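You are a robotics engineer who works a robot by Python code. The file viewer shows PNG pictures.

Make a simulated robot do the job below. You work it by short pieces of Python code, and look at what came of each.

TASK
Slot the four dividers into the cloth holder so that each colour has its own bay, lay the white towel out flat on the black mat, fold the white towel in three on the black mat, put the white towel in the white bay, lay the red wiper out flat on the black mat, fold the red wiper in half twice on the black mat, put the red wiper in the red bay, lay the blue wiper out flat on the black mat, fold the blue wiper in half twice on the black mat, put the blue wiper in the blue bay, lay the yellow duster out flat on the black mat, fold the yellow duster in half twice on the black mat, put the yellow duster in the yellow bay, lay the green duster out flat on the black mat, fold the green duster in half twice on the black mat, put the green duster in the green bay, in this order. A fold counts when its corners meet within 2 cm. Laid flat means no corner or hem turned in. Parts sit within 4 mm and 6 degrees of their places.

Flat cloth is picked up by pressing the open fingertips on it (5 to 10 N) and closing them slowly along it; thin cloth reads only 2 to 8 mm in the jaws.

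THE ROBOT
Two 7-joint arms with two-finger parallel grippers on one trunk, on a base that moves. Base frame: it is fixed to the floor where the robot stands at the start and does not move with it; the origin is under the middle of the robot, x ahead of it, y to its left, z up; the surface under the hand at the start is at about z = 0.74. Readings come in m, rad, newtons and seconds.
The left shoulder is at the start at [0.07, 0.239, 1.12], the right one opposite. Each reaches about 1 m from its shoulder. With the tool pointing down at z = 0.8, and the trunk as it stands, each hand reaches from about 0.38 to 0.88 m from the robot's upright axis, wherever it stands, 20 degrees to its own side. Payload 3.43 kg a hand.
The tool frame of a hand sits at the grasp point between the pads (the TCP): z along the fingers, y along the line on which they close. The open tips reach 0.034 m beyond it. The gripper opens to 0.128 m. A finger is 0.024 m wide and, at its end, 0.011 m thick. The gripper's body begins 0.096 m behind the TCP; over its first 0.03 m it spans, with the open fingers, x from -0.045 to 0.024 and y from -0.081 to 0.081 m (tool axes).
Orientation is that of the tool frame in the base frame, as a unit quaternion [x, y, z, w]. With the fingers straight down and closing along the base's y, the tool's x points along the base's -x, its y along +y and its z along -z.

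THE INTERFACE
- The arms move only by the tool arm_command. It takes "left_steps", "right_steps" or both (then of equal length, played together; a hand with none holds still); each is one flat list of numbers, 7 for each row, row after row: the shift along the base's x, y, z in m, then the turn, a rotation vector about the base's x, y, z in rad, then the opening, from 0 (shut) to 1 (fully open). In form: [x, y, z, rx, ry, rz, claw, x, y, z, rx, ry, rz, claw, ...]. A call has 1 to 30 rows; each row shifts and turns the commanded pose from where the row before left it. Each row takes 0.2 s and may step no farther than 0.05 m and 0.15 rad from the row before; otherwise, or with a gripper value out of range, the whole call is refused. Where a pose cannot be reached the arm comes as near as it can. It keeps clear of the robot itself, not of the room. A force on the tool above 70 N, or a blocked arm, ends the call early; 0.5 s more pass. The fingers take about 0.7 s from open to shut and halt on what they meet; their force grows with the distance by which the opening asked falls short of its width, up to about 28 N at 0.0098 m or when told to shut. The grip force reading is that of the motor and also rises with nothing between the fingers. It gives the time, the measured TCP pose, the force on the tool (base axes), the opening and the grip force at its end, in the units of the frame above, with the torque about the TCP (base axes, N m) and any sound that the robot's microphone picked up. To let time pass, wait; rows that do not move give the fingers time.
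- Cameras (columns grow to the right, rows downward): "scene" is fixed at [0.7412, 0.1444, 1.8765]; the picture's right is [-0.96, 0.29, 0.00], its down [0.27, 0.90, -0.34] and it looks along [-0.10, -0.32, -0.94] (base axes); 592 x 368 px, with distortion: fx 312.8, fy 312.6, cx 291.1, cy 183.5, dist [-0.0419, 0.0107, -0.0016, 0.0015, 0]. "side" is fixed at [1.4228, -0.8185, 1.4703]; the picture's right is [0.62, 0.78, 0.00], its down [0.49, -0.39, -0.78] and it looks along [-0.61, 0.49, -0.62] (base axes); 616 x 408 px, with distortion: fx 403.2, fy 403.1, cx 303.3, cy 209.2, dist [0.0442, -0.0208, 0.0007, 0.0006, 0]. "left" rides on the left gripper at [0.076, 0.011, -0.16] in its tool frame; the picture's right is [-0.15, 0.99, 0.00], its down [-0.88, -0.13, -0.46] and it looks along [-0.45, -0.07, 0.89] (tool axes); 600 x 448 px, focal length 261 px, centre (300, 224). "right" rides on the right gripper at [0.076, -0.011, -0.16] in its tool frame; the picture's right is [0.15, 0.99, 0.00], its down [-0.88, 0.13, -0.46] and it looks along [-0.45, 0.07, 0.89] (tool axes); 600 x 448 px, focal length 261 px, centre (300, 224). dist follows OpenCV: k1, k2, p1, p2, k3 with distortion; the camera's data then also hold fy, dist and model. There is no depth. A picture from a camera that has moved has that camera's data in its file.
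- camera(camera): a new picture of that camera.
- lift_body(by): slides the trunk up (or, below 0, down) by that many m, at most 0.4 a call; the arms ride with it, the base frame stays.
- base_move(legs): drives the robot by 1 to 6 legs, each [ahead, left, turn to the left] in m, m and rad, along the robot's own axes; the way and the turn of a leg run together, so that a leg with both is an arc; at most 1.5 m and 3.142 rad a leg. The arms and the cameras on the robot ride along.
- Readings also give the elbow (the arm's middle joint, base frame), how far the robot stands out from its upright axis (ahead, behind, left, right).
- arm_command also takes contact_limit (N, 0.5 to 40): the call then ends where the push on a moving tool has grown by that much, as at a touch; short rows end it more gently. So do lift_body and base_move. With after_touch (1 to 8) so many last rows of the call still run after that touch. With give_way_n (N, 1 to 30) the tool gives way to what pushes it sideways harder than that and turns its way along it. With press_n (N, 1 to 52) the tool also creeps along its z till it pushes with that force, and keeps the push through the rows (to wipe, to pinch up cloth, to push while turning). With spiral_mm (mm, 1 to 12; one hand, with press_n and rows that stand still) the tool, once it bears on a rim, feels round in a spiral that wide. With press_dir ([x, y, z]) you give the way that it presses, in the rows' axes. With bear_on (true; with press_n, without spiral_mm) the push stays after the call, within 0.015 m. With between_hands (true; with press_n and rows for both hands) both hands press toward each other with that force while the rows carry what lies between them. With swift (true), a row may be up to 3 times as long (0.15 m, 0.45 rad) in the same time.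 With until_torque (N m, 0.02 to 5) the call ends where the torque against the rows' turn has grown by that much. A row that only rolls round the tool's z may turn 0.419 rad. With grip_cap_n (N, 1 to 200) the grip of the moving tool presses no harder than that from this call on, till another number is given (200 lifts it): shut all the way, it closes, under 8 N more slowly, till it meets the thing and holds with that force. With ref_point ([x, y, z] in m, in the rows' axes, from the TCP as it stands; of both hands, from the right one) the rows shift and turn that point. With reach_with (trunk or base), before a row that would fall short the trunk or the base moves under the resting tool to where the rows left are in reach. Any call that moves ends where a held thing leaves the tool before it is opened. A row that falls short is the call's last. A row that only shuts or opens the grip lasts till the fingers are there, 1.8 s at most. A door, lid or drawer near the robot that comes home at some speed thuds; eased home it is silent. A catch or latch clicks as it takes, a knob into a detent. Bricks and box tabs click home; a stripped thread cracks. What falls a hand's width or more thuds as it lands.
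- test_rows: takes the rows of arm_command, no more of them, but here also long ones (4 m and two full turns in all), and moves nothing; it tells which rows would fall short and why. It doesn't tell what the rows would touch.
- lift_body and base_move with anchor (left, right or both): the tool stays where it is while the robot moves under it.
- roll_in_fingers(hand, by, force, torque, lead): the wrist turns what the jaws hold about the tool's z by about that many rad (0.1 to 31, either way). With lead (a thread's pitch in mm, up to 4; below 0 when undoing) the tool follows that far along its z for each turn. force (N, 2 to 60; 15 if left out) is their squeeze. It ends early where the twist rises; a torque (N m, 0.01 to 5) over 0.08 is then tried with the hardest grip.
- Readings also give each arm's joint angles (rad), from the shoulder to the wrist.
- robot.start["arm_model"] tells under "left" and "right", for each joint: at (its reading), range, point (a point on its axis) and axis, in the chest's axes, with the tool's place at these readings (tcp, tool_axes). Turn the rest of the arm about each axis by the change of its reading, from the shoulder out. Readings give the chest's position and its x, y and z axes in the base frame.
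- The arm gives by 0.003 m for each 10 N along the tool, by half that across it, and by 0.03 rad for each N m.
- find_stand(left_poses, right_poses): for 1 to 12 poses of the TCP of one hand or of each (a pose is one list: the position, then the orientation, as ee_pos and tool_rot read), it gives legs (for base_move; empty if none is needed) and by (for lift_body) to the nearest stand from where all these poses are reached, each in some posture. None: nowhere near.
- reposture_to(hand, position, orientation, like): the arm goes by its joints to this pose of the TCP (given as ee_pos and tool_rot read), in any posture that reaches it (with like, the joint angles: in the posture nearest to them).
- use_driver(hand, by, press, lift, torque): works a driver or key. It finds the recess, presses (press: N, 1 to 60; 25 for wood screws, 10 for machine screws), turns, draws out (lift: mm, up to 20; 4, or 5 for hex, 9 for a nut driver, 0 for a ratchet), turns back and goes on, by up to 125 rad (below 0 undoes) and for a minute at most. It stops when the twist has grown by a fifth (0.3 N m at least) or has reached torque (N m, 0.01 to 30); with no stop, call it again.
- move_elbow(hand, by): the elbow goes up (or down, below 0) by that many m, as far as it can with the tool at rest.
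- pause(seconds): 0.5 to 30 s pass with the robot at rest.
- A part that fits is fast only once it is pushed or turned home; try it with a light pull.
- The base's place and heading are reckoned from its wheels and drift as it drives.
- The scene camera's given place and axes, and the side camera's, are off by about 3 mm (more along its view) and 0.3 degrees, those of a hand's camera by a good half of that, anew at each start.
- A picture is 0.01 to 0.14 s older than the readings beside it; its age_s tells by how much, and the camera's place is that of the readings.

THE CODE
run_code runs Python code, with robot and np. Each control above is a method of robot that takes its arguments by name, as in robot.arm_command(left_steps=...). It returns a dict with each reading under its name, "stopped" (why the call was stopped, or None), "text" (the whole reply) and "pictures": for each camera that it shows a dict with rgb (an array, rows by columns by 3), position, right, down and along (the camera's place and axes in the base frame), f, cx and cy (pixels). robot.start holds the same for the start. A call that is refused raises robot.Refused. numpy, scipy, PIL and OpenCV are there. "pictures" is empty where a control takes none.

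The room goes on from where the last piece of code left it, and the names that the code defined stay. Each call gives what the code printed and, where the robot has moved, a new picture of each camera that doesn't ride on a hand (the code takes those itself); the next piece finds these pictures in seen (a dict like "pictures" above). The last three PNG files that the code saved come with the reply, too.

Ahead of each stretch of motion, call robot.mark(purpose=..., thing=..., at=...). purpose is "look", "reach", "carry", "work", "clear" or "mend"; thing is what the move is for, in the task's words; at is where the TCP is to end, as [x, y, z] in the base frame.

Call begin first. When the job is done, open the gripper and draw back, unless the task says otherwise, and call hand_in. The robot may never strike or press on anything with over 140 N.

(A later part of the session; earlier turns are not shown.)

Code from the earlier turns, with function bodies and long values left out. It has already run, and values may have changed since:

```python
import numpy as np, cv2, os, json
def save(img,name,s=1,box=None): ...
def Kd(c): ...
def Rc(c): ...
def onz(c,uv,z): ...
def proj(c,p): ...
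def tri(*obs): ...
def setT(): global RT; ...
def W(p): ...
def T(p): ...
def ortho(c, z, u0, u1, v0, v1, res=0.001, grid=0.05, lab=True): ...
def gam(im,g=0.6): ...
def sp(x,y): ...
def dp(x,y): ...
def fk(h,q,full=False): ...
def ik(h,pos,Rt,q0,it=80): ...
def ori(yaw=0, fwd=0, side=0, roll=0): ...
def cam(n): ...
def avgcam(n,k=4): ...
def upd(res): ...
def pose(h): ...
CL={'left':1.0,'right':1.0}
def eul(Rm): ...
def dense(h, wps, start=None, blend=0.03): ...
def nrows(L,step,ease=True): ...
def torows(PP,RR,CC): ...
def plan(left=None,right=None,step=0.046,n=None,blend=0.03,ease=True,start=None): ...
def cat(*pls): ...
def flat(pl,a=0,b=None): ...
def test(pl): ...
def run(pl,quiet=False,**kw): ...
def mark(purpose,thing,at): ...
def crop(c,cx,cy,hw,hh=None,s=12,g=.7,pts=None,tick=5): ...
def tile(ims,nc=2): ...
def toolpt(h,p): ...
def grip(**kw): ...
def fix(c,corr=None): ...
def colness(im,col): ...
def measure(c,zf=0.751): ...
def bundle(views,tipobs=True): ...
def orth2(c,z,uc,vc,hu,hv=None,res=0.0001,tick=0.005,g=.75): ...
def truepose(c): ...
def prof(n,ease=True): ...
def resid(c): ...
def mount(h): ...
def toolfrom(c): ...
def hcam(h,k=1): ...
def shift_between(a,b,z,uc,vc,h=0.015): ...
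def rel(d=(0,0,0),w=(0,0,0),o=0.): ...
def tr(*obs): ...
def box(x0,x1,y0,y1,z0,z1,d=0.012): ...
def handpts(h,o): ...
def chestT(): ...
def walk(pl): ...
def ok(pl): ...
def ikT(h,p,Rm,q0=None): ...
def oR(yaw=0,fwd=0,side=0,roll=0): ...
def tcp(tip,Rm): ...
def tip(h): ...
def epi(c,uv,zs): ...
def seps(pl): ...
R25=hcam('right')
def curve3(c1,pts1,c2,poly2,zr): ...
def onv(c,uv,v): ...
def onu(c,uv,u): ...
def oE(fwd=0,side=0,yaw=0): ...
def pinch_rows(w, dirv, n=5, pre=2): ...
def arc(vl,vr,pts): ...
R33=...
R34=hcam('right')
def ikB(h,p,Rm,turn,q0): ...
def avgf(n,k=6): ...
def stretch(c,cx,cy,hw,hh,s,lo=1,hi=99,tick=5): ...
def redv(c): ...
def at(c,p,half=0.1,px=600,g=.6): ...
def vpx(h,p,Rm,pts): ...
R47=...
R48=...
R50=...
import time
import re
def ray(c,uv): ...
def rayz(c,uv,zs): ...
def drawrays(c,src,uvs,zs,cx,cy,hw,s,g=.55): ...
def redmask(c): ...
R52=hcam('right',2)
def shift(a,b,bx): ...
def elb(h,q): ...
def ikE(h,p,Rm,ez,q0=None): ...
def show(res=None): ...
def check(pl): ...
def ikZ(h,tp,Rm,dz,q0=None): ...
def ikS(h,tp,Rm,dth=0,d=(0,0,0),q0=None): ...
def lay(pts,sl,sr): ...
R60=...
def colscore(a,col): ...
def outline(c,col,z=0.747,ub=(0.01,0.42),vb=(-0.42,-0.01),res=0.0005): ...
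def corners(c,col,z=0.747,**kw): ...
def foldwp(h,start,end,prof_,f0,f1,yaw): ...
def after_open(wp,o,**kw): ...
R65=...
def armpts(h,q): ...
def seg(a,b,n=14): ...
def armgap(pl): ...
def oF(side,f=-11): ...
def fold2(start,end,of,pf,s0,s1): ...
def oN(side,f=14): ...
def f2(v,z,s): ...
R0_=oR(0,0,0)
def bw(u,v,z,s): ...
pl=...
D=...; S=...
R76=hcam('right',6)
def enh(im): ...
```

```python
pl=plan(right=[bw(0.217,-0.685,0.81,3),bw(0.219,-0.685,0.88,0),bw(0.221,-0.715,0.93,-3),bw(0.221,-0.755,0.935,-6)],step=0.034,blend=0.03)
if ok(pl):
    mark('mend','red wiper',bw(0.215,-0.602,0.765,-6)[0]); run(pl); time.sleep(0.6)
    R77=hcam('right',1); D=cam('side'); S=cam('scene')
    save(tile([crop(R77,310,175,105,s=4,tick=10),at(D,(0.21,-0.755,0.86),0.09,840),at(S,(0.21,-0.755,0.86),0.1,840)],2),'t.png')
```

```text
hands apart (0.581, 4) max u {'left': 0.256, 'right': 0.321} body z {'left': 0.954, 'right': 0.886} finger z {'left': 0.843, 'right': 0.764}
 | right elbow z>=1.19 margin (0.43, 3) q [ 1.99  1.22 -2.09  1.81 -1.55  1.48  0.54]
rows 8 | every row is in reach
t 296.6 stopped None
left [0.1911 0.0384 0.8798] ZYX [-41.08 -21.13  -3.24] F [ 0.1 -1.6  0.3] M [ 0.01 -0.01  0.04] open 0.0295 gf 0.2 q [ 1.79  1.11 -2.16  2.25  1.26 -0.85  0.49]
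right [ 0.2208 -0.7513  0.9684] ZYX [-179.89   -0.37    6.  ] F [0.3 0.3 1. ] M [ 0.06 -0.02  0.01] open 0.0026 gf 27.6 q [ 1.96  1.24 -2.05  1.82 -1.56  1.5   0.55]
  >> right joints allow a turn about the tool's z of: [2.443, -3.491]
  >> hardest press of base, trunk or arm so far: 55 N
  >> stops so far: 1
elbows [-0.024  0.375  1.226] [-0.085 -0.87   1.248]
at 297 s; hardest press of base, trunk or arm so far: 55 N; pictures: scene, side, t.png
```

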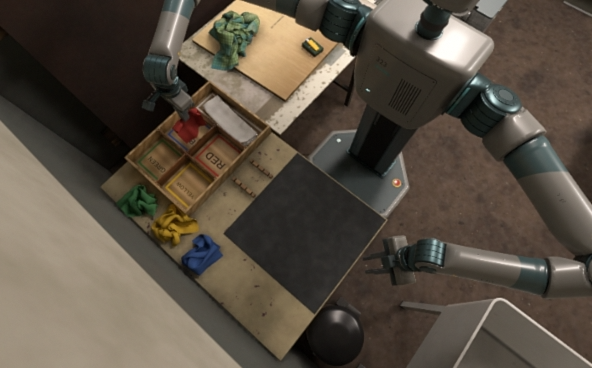

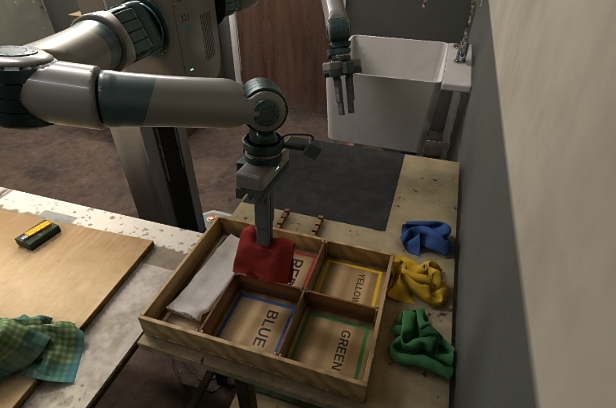

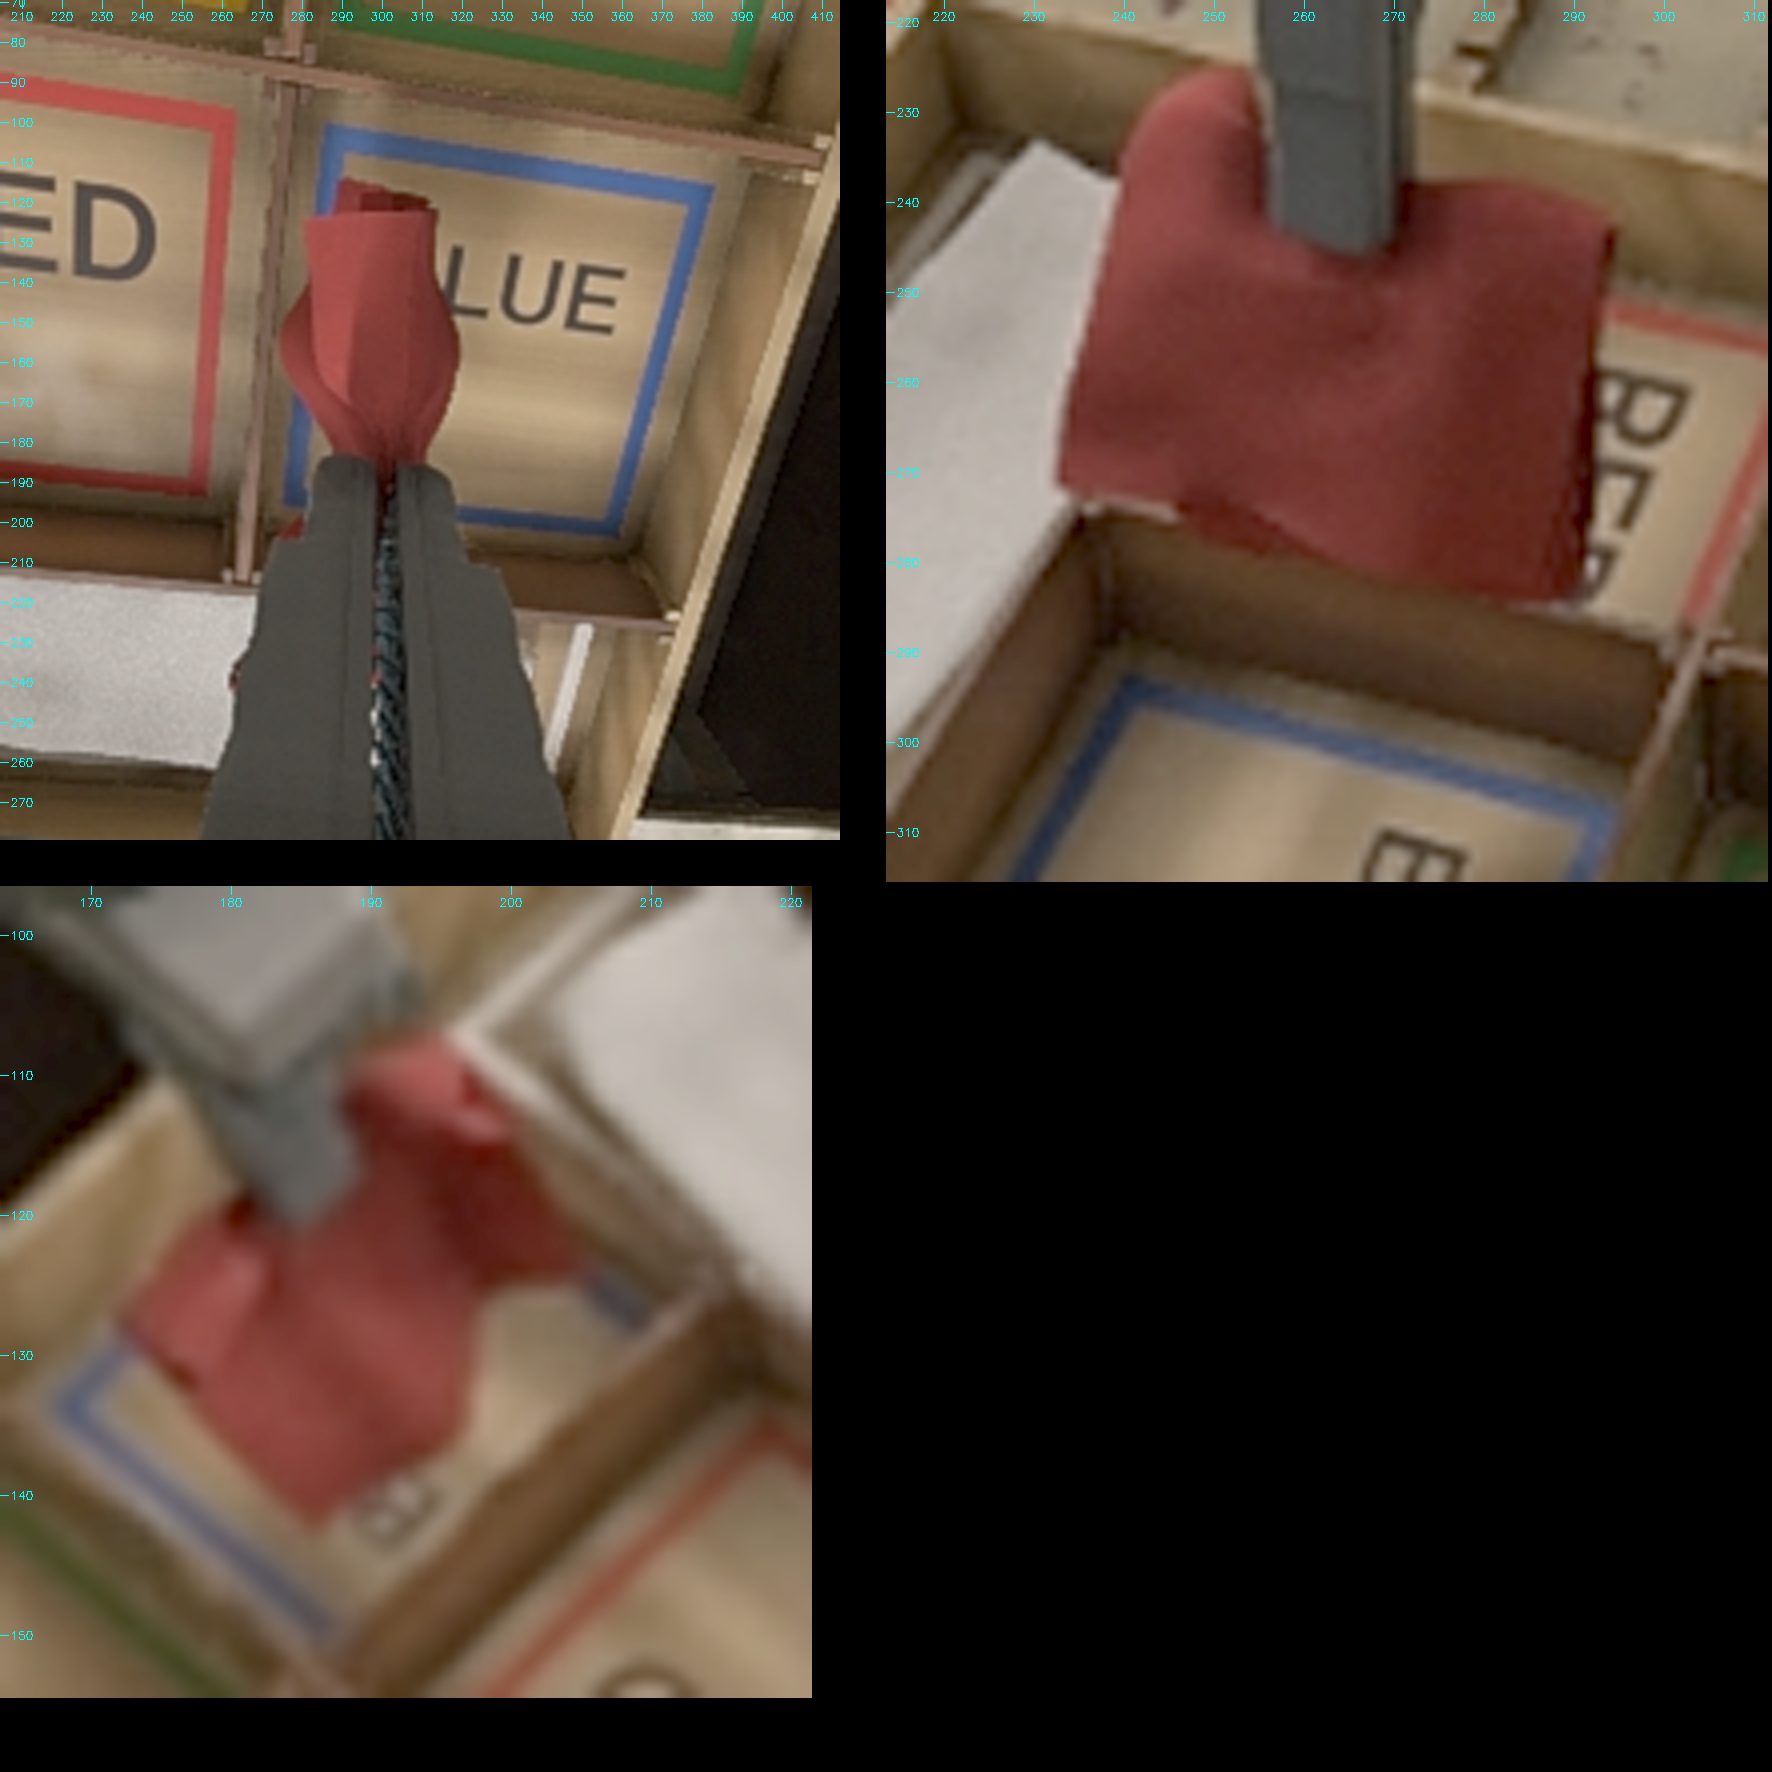

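```python
pl=plan(right=[bw(0.221,-0.774,0.912,-6),bw(0.220,-0.768,0.875,-8),bw(0.218,-0.735,0.858,-14),bw(0.216,-0.69,0.838,-18),bw(0.216,-0.65,0.81,-16),bw(0.216,-0.62,0.784,-10),bw(0.216,-0.602,0.766,-6)],step=0.021,blend=0.02)
if ok(pl):
    mark('carry','red wiper',bw(0.216,-0.602,0.766,-6)[0]); run(pl)
    R76=hcam('right',3); D=avgcam('side',3); S=avgcam('scene',3)
    save(tile([crop(R76,350,175,105,s=4,tick=10),at(D,(0.21,-0.65,0.78),0.1,840),at(S,(0.21,-0.65,0.78),0.1,840),orth2(R76,0.755,0.215,-0.65,0.1,res=0.00025,tick=0.01)],2),'t.png')
```

```text
hands apart (0.476, 15) max u {'left': 0.256, 'right': 0.322} body z {'left': 0.954, 'right': 0.887} finger z {'left': 0.842, 'right': 0.764}
 | right elbow z>=1.19 margin (0.42, 3) q [ 1.61  0.95 -2.1   1.92 -1.79  1.19  1.02]
rows 15 | every row is in reach
t 301.5 stopped None
left [0.1912 0.0387 0.8797] ZYX [-41.08 -21.13  -3.24] F [-0.4 -0.4  0.2] M [-0.04 -0.04 -0.03] open 0.0295 gf 0.0 q [ 1.81  1.12 -2.15  2.26  1.28 -0.87  0.48]
right [ 0.2159 -0.5985  0.7993] ZYX [179.89   0.15   5.91] F [ 0.1 -0.1  0.4] M [-0.03  0.01  0.01] open 0.0026 gf 27.7 q [ 1.63  0.97 -2.09  1.95 -1.78  1.21  1.03]
  >> right joints allow a turn about the tool's z of: [1.92, -4.014]
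  >> hardest press of base, trunk or arm so far: 55 N
  >> stops so far: 1
elbows [-0.027  0.376  1.22 ] [ 0.023 -0.813  1.185]
at 301 s; hardest press of base, trunk or arm so far: 55 N; pictures: scene, side, t.png
```

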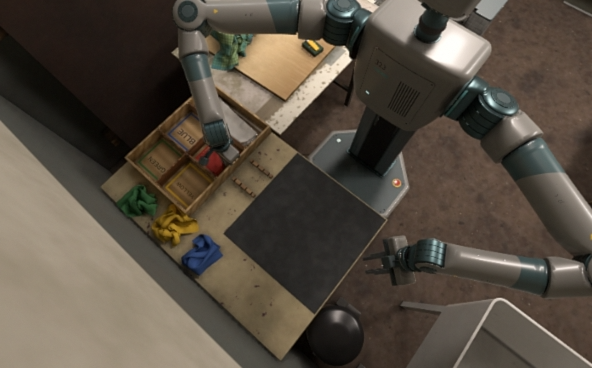

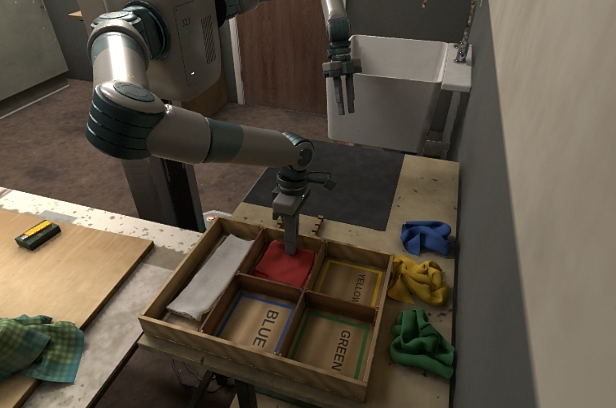

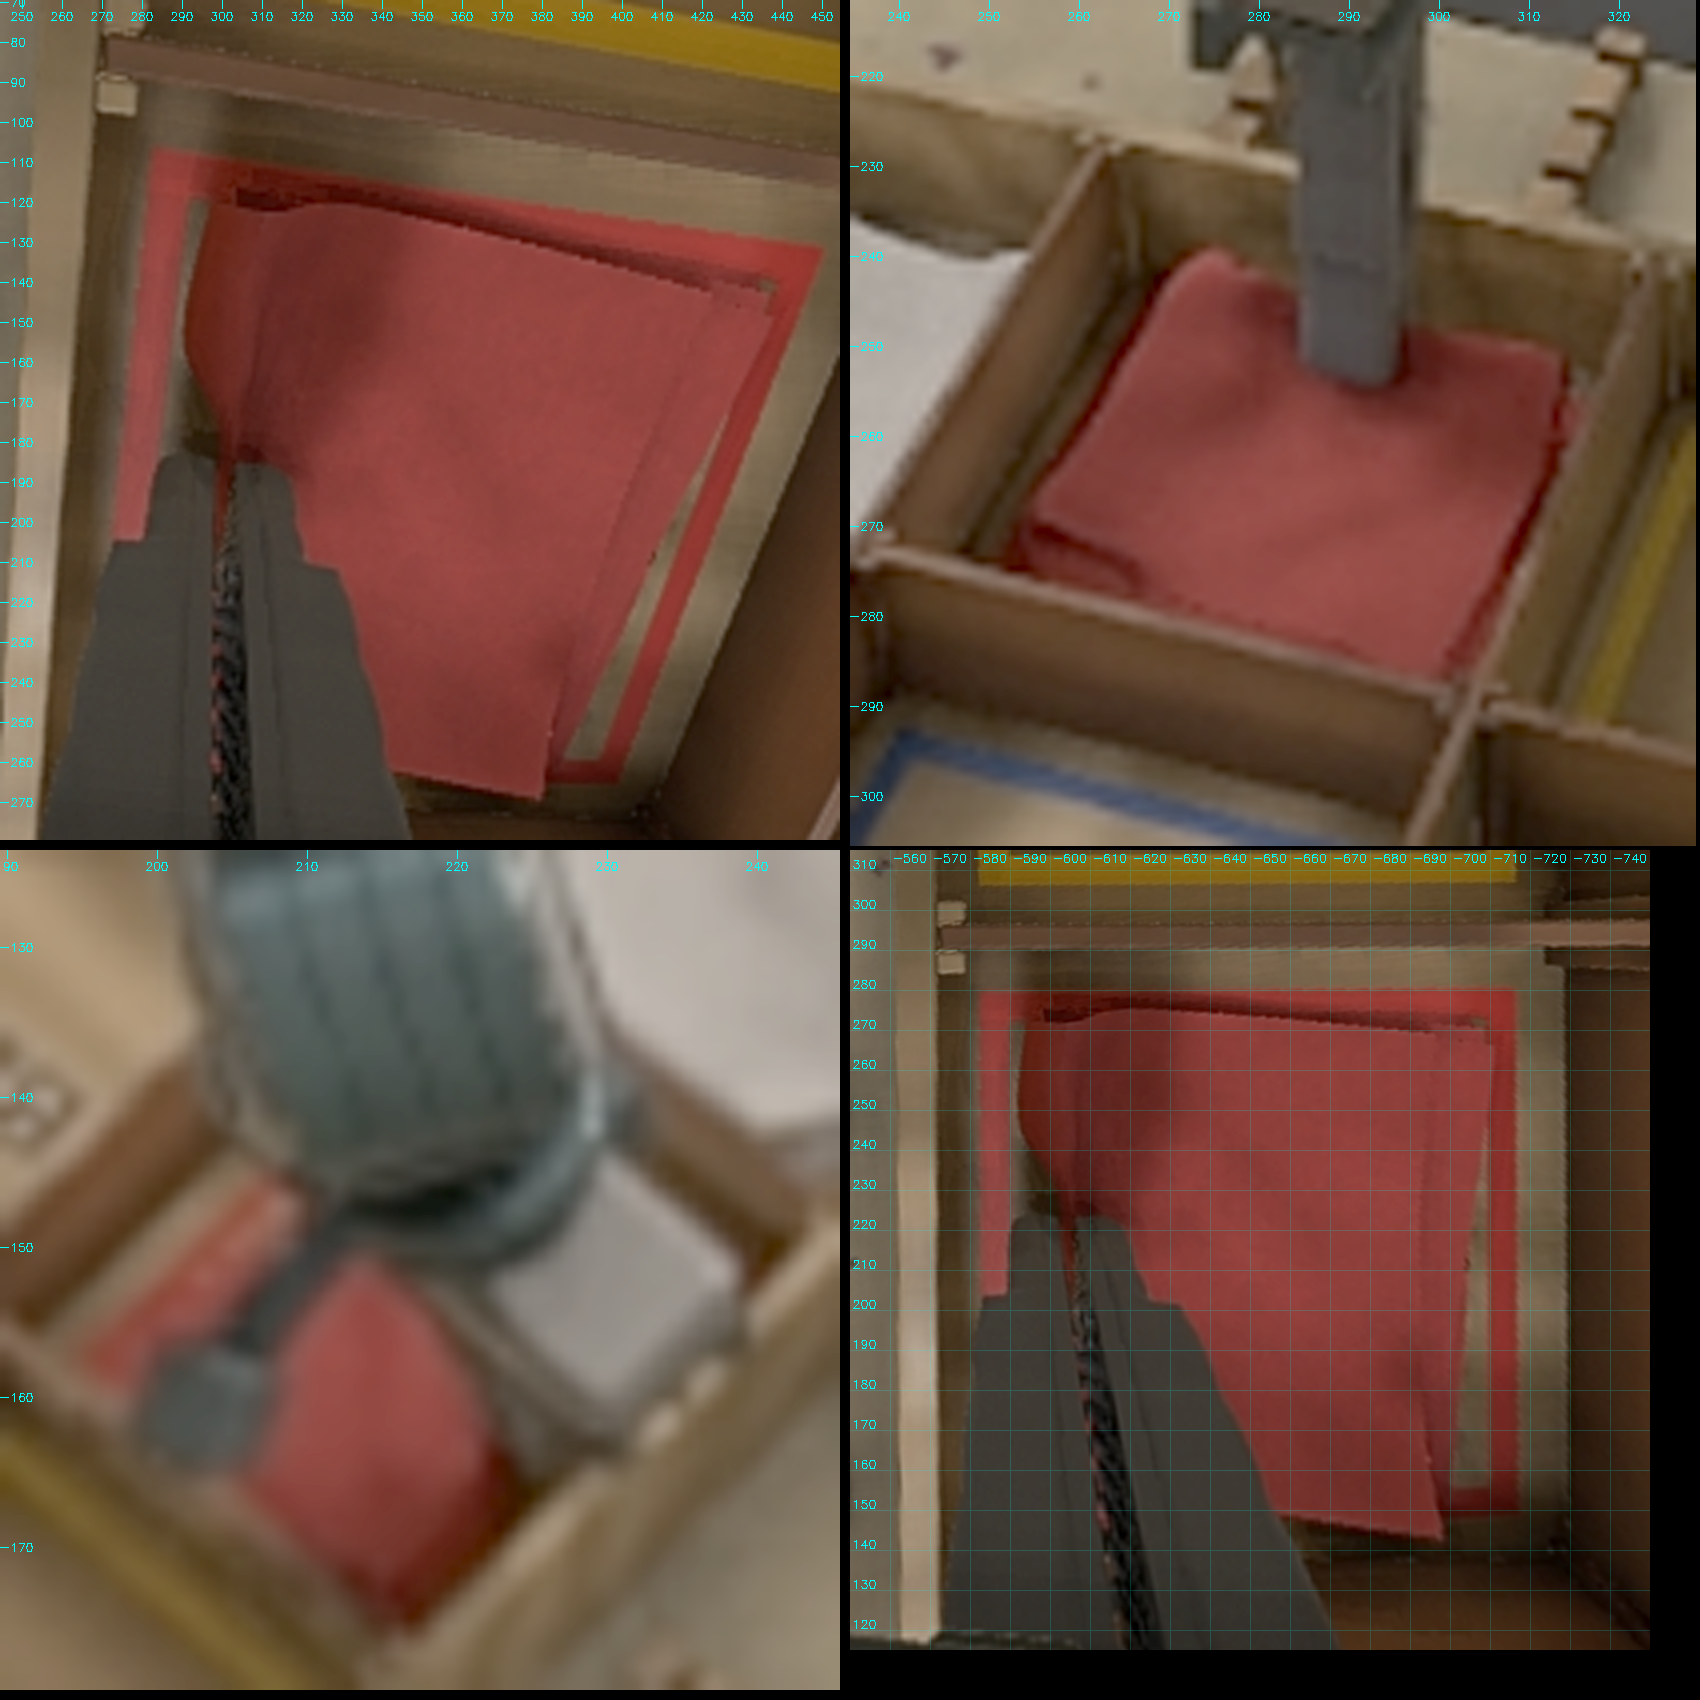

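```python
R76=hcam('right',10)
def lc(im,sg=25,k=3.5):
    a=im.astype(float); y=a.sum(2); m=cv2.GaussianBlur(y,(0,0),sg); r=1+k*(y-m)/(m+20)
    return np.clip(a/(y[...,None]+1)*3*110*r[...,None],0,255).astype(np.uint8)
o1=ortho(fix(R76),0.752,0.235,0.295,-0.73,-0.67,0.00007,None); o2=ortho(fix(R76),0.752,0.135,0.195,-0.73,-0.67,0.00007,None)
save(tile([orth2(R76,0.752,0.265,-0.70,0.03,res=0.00007,tick=0.005,g=.55),lc(o1,40),orth2(R76,0.752,0.165,-0.70,0.03,res=0.00007,tick=0.005,g=.55),lc(o2,40)],2),'t.png')
```

```text
at 301 s; hardest press of base, trunk or arm so far: 55 N; pictures: t.png
```

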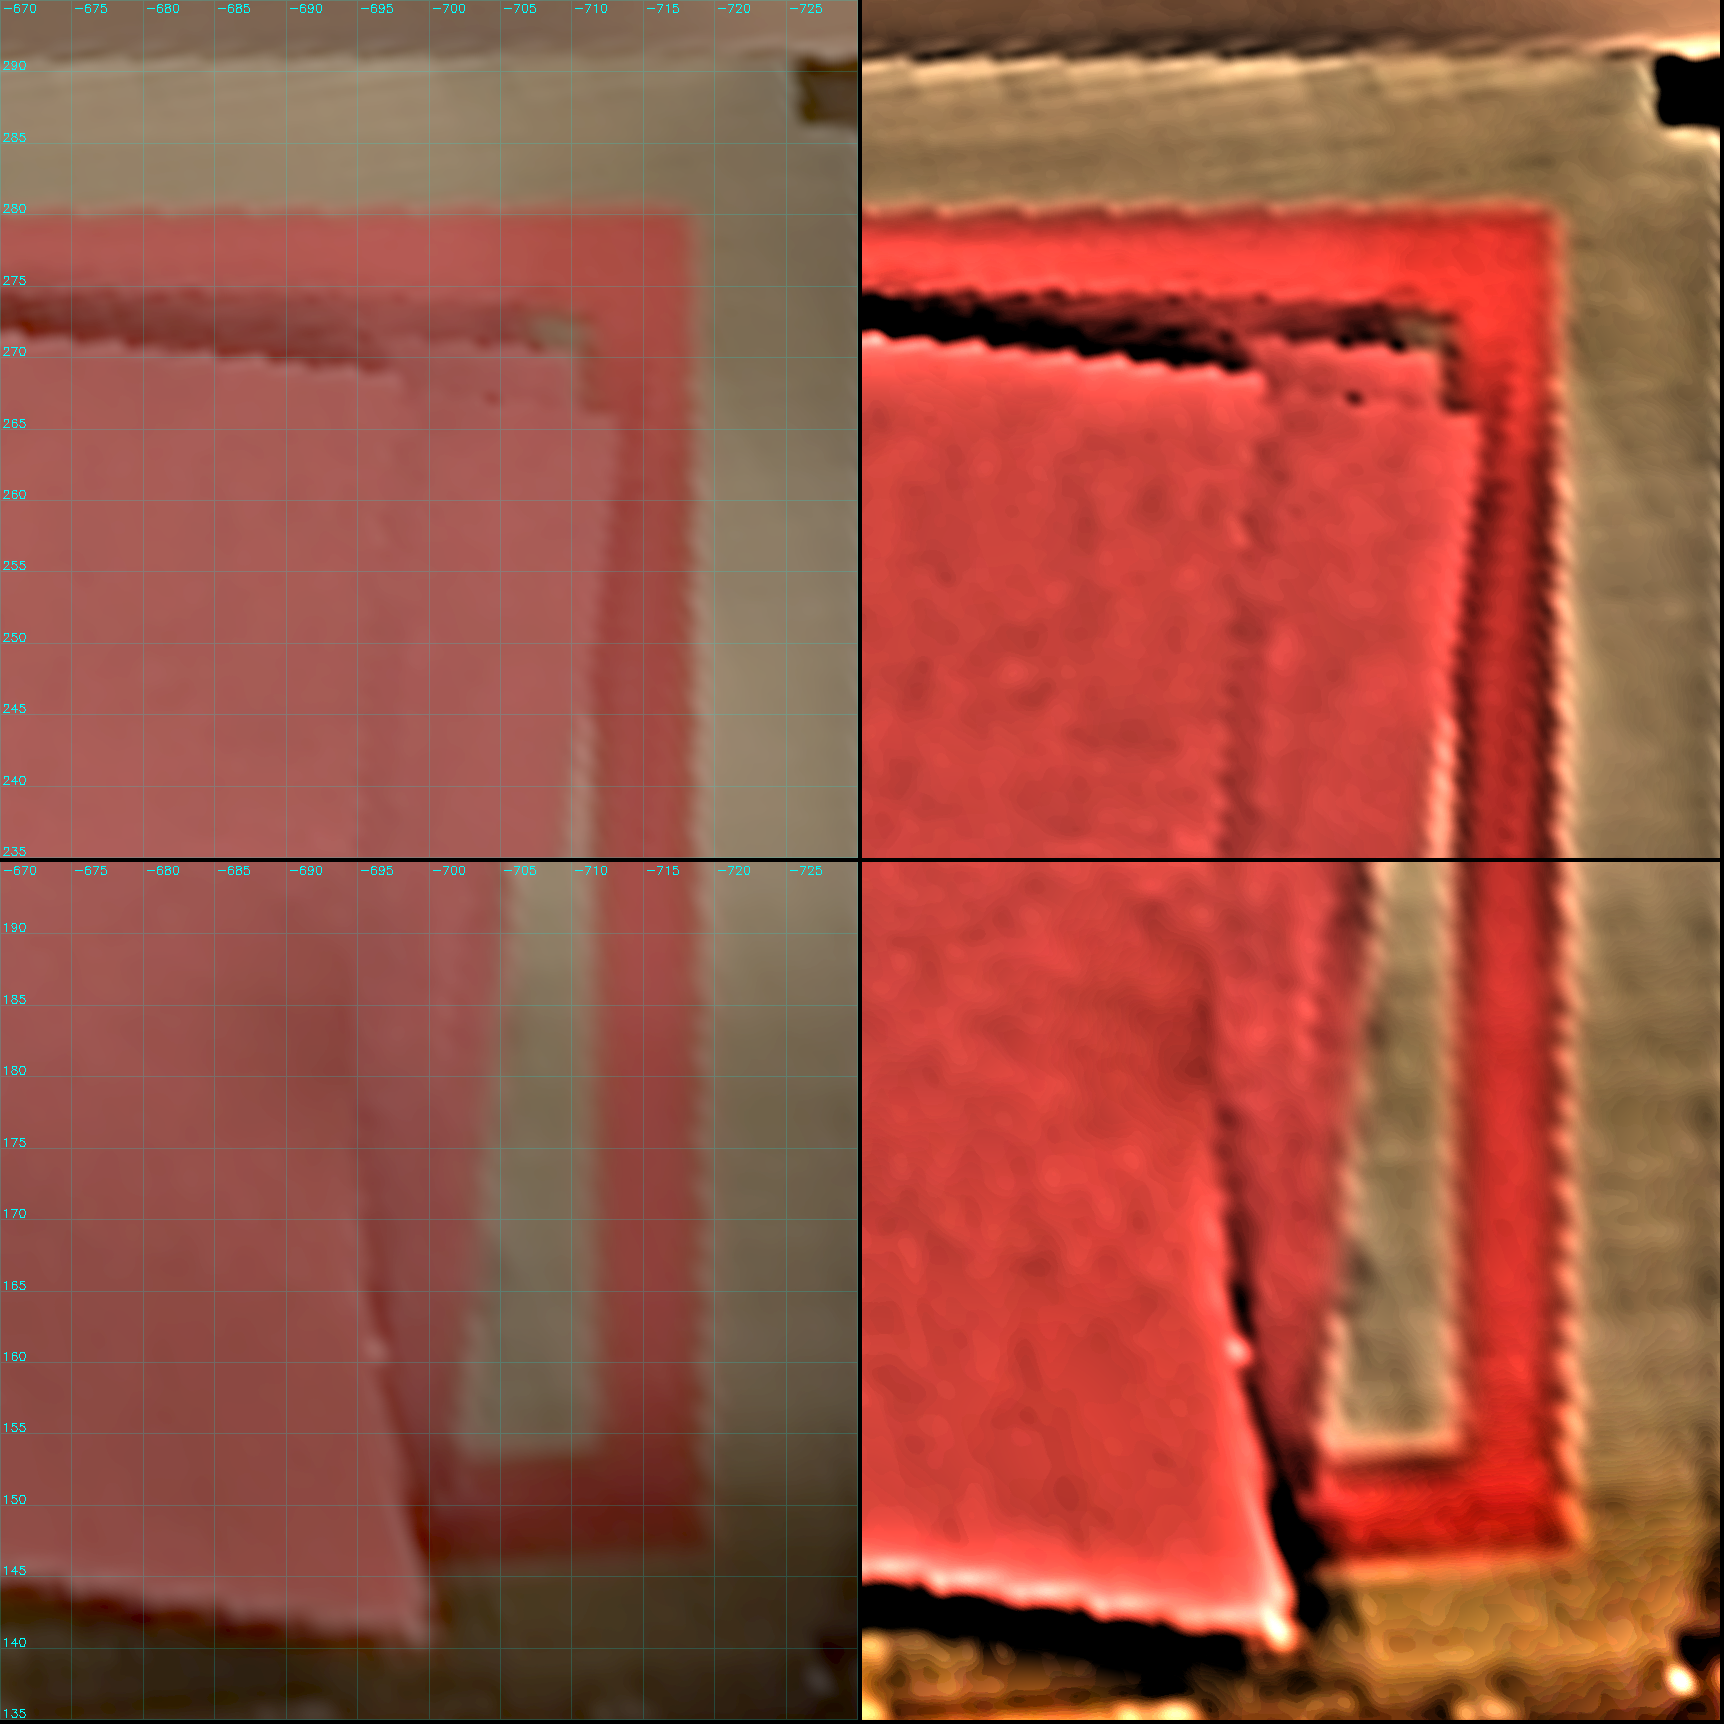

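```python
p,Rm=pose('right'); tp=tip('right')
rows=[rel((0,-0.004,0.0005),o=0.014),rel((0,-0.006,0.001),o=0.028),rel(o=0.028)]
mark('clear','red wiper',tcp(tp+[0.02,-0.01,0.10],R0_))
CL0=CL['right']; CL['right']=0.028/0.128
pl=plan(right=[(p+[0,-0.010,0.035],oR(0,0,-4),0.028),(tcp(tp+[0.02,-0.01,0.10],R0_),oR(0,3,0),0.028)],start={'right':(p+[0,-0.010,0.0015],Rm)},step=0.03,blend=0.02); CL['right']=CL0
run(cat({'right':rows},pl)); time.sleep(0.3)
R78=hcam('right',8); D=avgcam('side',4); S=avgcam('scene',4)
o1=ortho(fix(R78),0.753,0.125,0.305,-0.74,-0.56,0.0002,None)
save(tile([orth2(R78,0.753,0.215,-0.65,0.09,res=0.0002,tick=0.01,g=.55),lc(o1,25)],2),'t.png'); save(at(D,(0.21,-0.65,0.76),0.1,840),'t2.png')
```

```text
t 303.6 stopped None
left [0.1914 0.0386 0.8798] ZYX [-41.08 -21.13  -3.24] F [ 0.7 -0.2  0.4] M [-0.02  0.01  0.02] open 0.0295 gf 0.0 q [ 1.83  1.12 -2.16  2.26  1.3  -0.87  0.48]
right [ 0.2369 -0.6123  0.8997] ZYX [179.96   2.97   0.05] F [0.9 0.8 0.5] M [-0.01 -0.01 -0.02] open 0.0277 gf 0.0 q [ 1.81  1.08 -2.02  1.96 -1.6   1.28  0.87]
  >> right joints allow a turn about the tool's z of: [2.094, -3.84]
  >> hardest press of base, trunk or arm so far: 55 N
  >> stops so far: 1
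elbows [-0.028  0.376  1.22 ] [-0.016 -0.839  1.226]
at 304 s; hardest press of base, trunk or arm so far: 55 N; pictures: scene, side, t.png, t2.png
```

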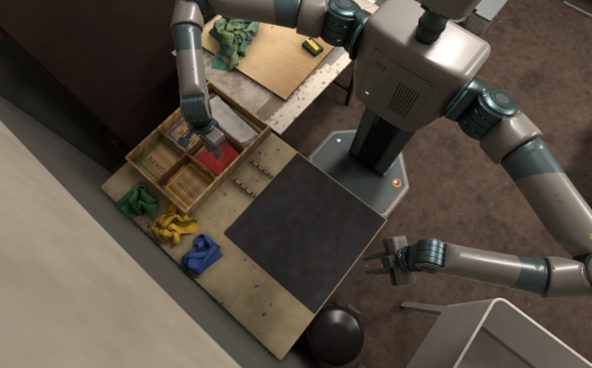

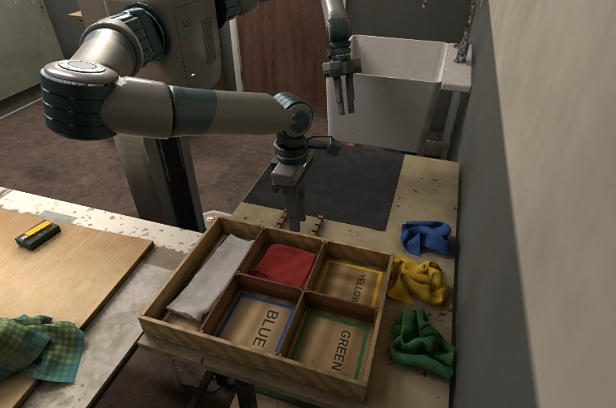

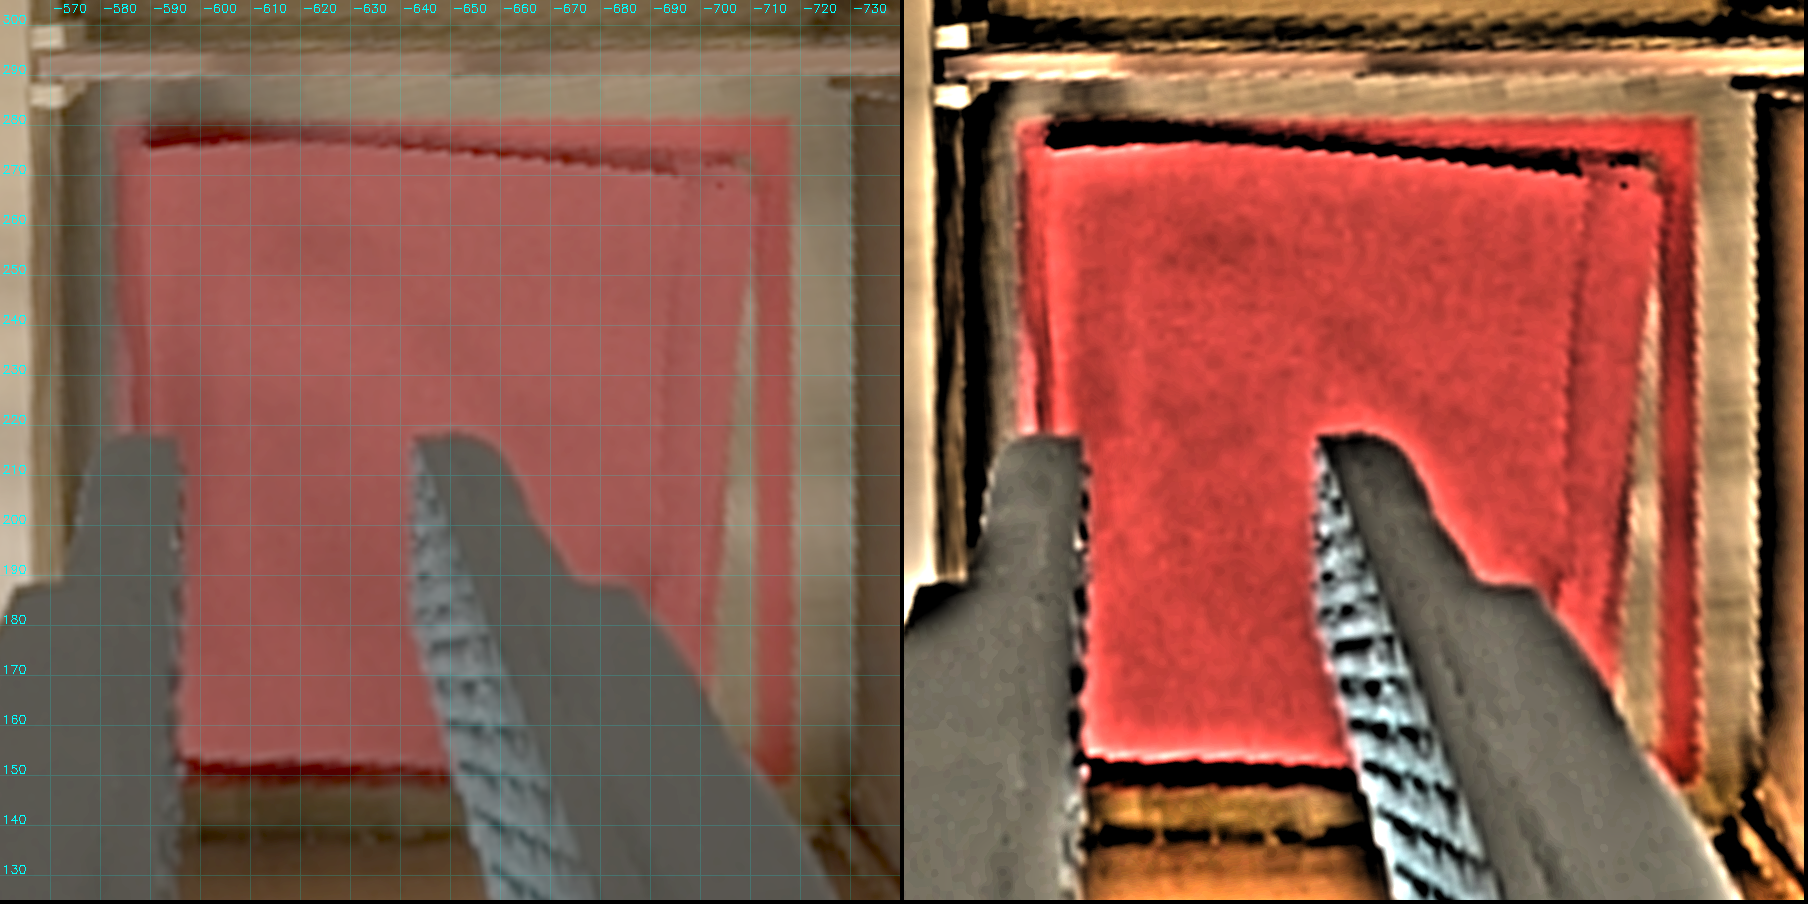

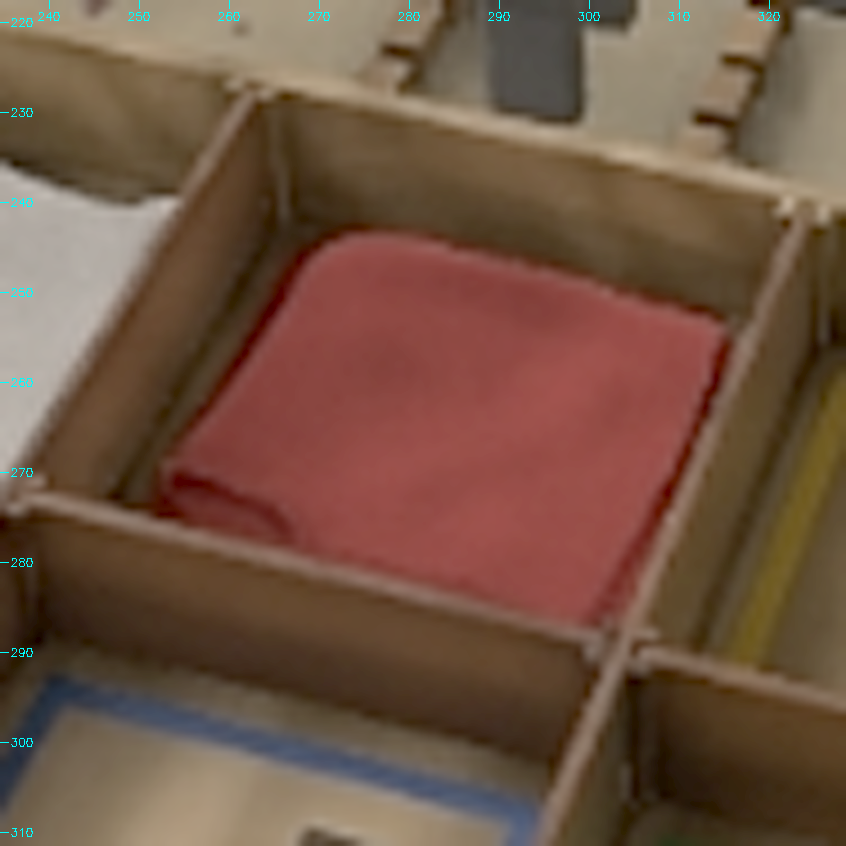

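```python
pb=(0.53,-0.435,0.765)
def vis(c,p):
    uv=proj(fix(c),W(p)); return 10<uv[0]<590 and 10<uv[1]<300
cand=[n for n in globals() if re.fullmatch(r'[RL]\d+',n) and int(n[1:])>=(25 if n[0]=='R' else 8) and isinstance(globals()[n],dict) and 'tool' in globals()[n] and vis(globals()[n],pb)]
print([(n,round(float(np.linalg.norm(T(globals()[n]['position'])-pb)),2)) for n in cand])
save(tile([at(c,pb,0.085,620,.5) for c in (R47,R48,R50,R52,R33,R34)],3),'t.png')
save(tile([at(c,pb,0.085,800,.5) for c in (S,D)],2),'t2.png')
```

```text
[('L8', 0.64), ('R25', 0.52), ('L9', 0.63), ('R26', 0.49), ('L18', 0.64), ('R35', 0.53), ('L28', 0.37), ('R47', 0.3), ('R48', 0.34), ('R49', 0.34), ('L31', 0.49), ('R50', 0.34), ('L32', 0.63), ('L33', 0.62), ('R52', 0.42), ('R53', 0.42), ('R56', 0.42), ('L34', 0.66), ('R58', 0.53), ('L35', 0.67), ('R59', 0.54), ('L36', 0.67), ('R60', 0.55), ('R65', 0.32)]
at 304 s; hardest press of base, trunk or arm so far: 55 N; pictures: t2.png
```

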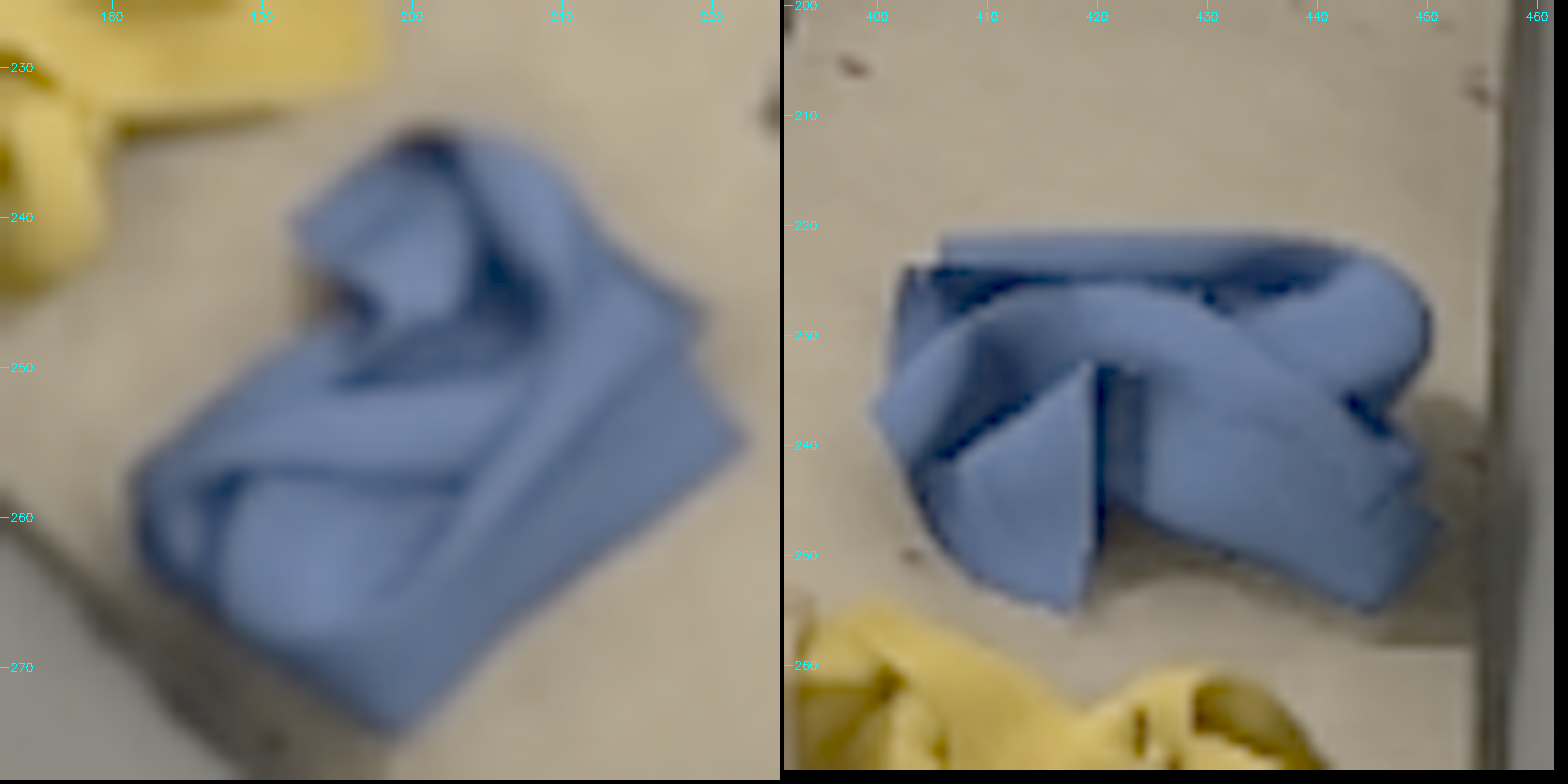

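```python
def fit(im,px): return cv2.resize(im,(px,px),interpolation=cv2.INTER_CUBIC)
def br(im,k=1.0):
    a=im.astype(float); hi=np.percentile(a.max(2),97); return np.clip(a*255/hi*k,0,255).astype(np.uint8)
save(tile([at(c,pb,0.08,900,.5) for c in (R47,R48)],2),'t.png')
save(tile([at(c,pb,0.08,900,.5) for c in (R65,R52)],2),'t2.png')
save(tile([at(c,pb,0.08,800,.5) for c in (R25,R60)],2),'t3.png')
```

```text
at 304 s; hardest press of base, trunk or arm so far: 55 N; pictures: t.png, t2.png, t3.png
```

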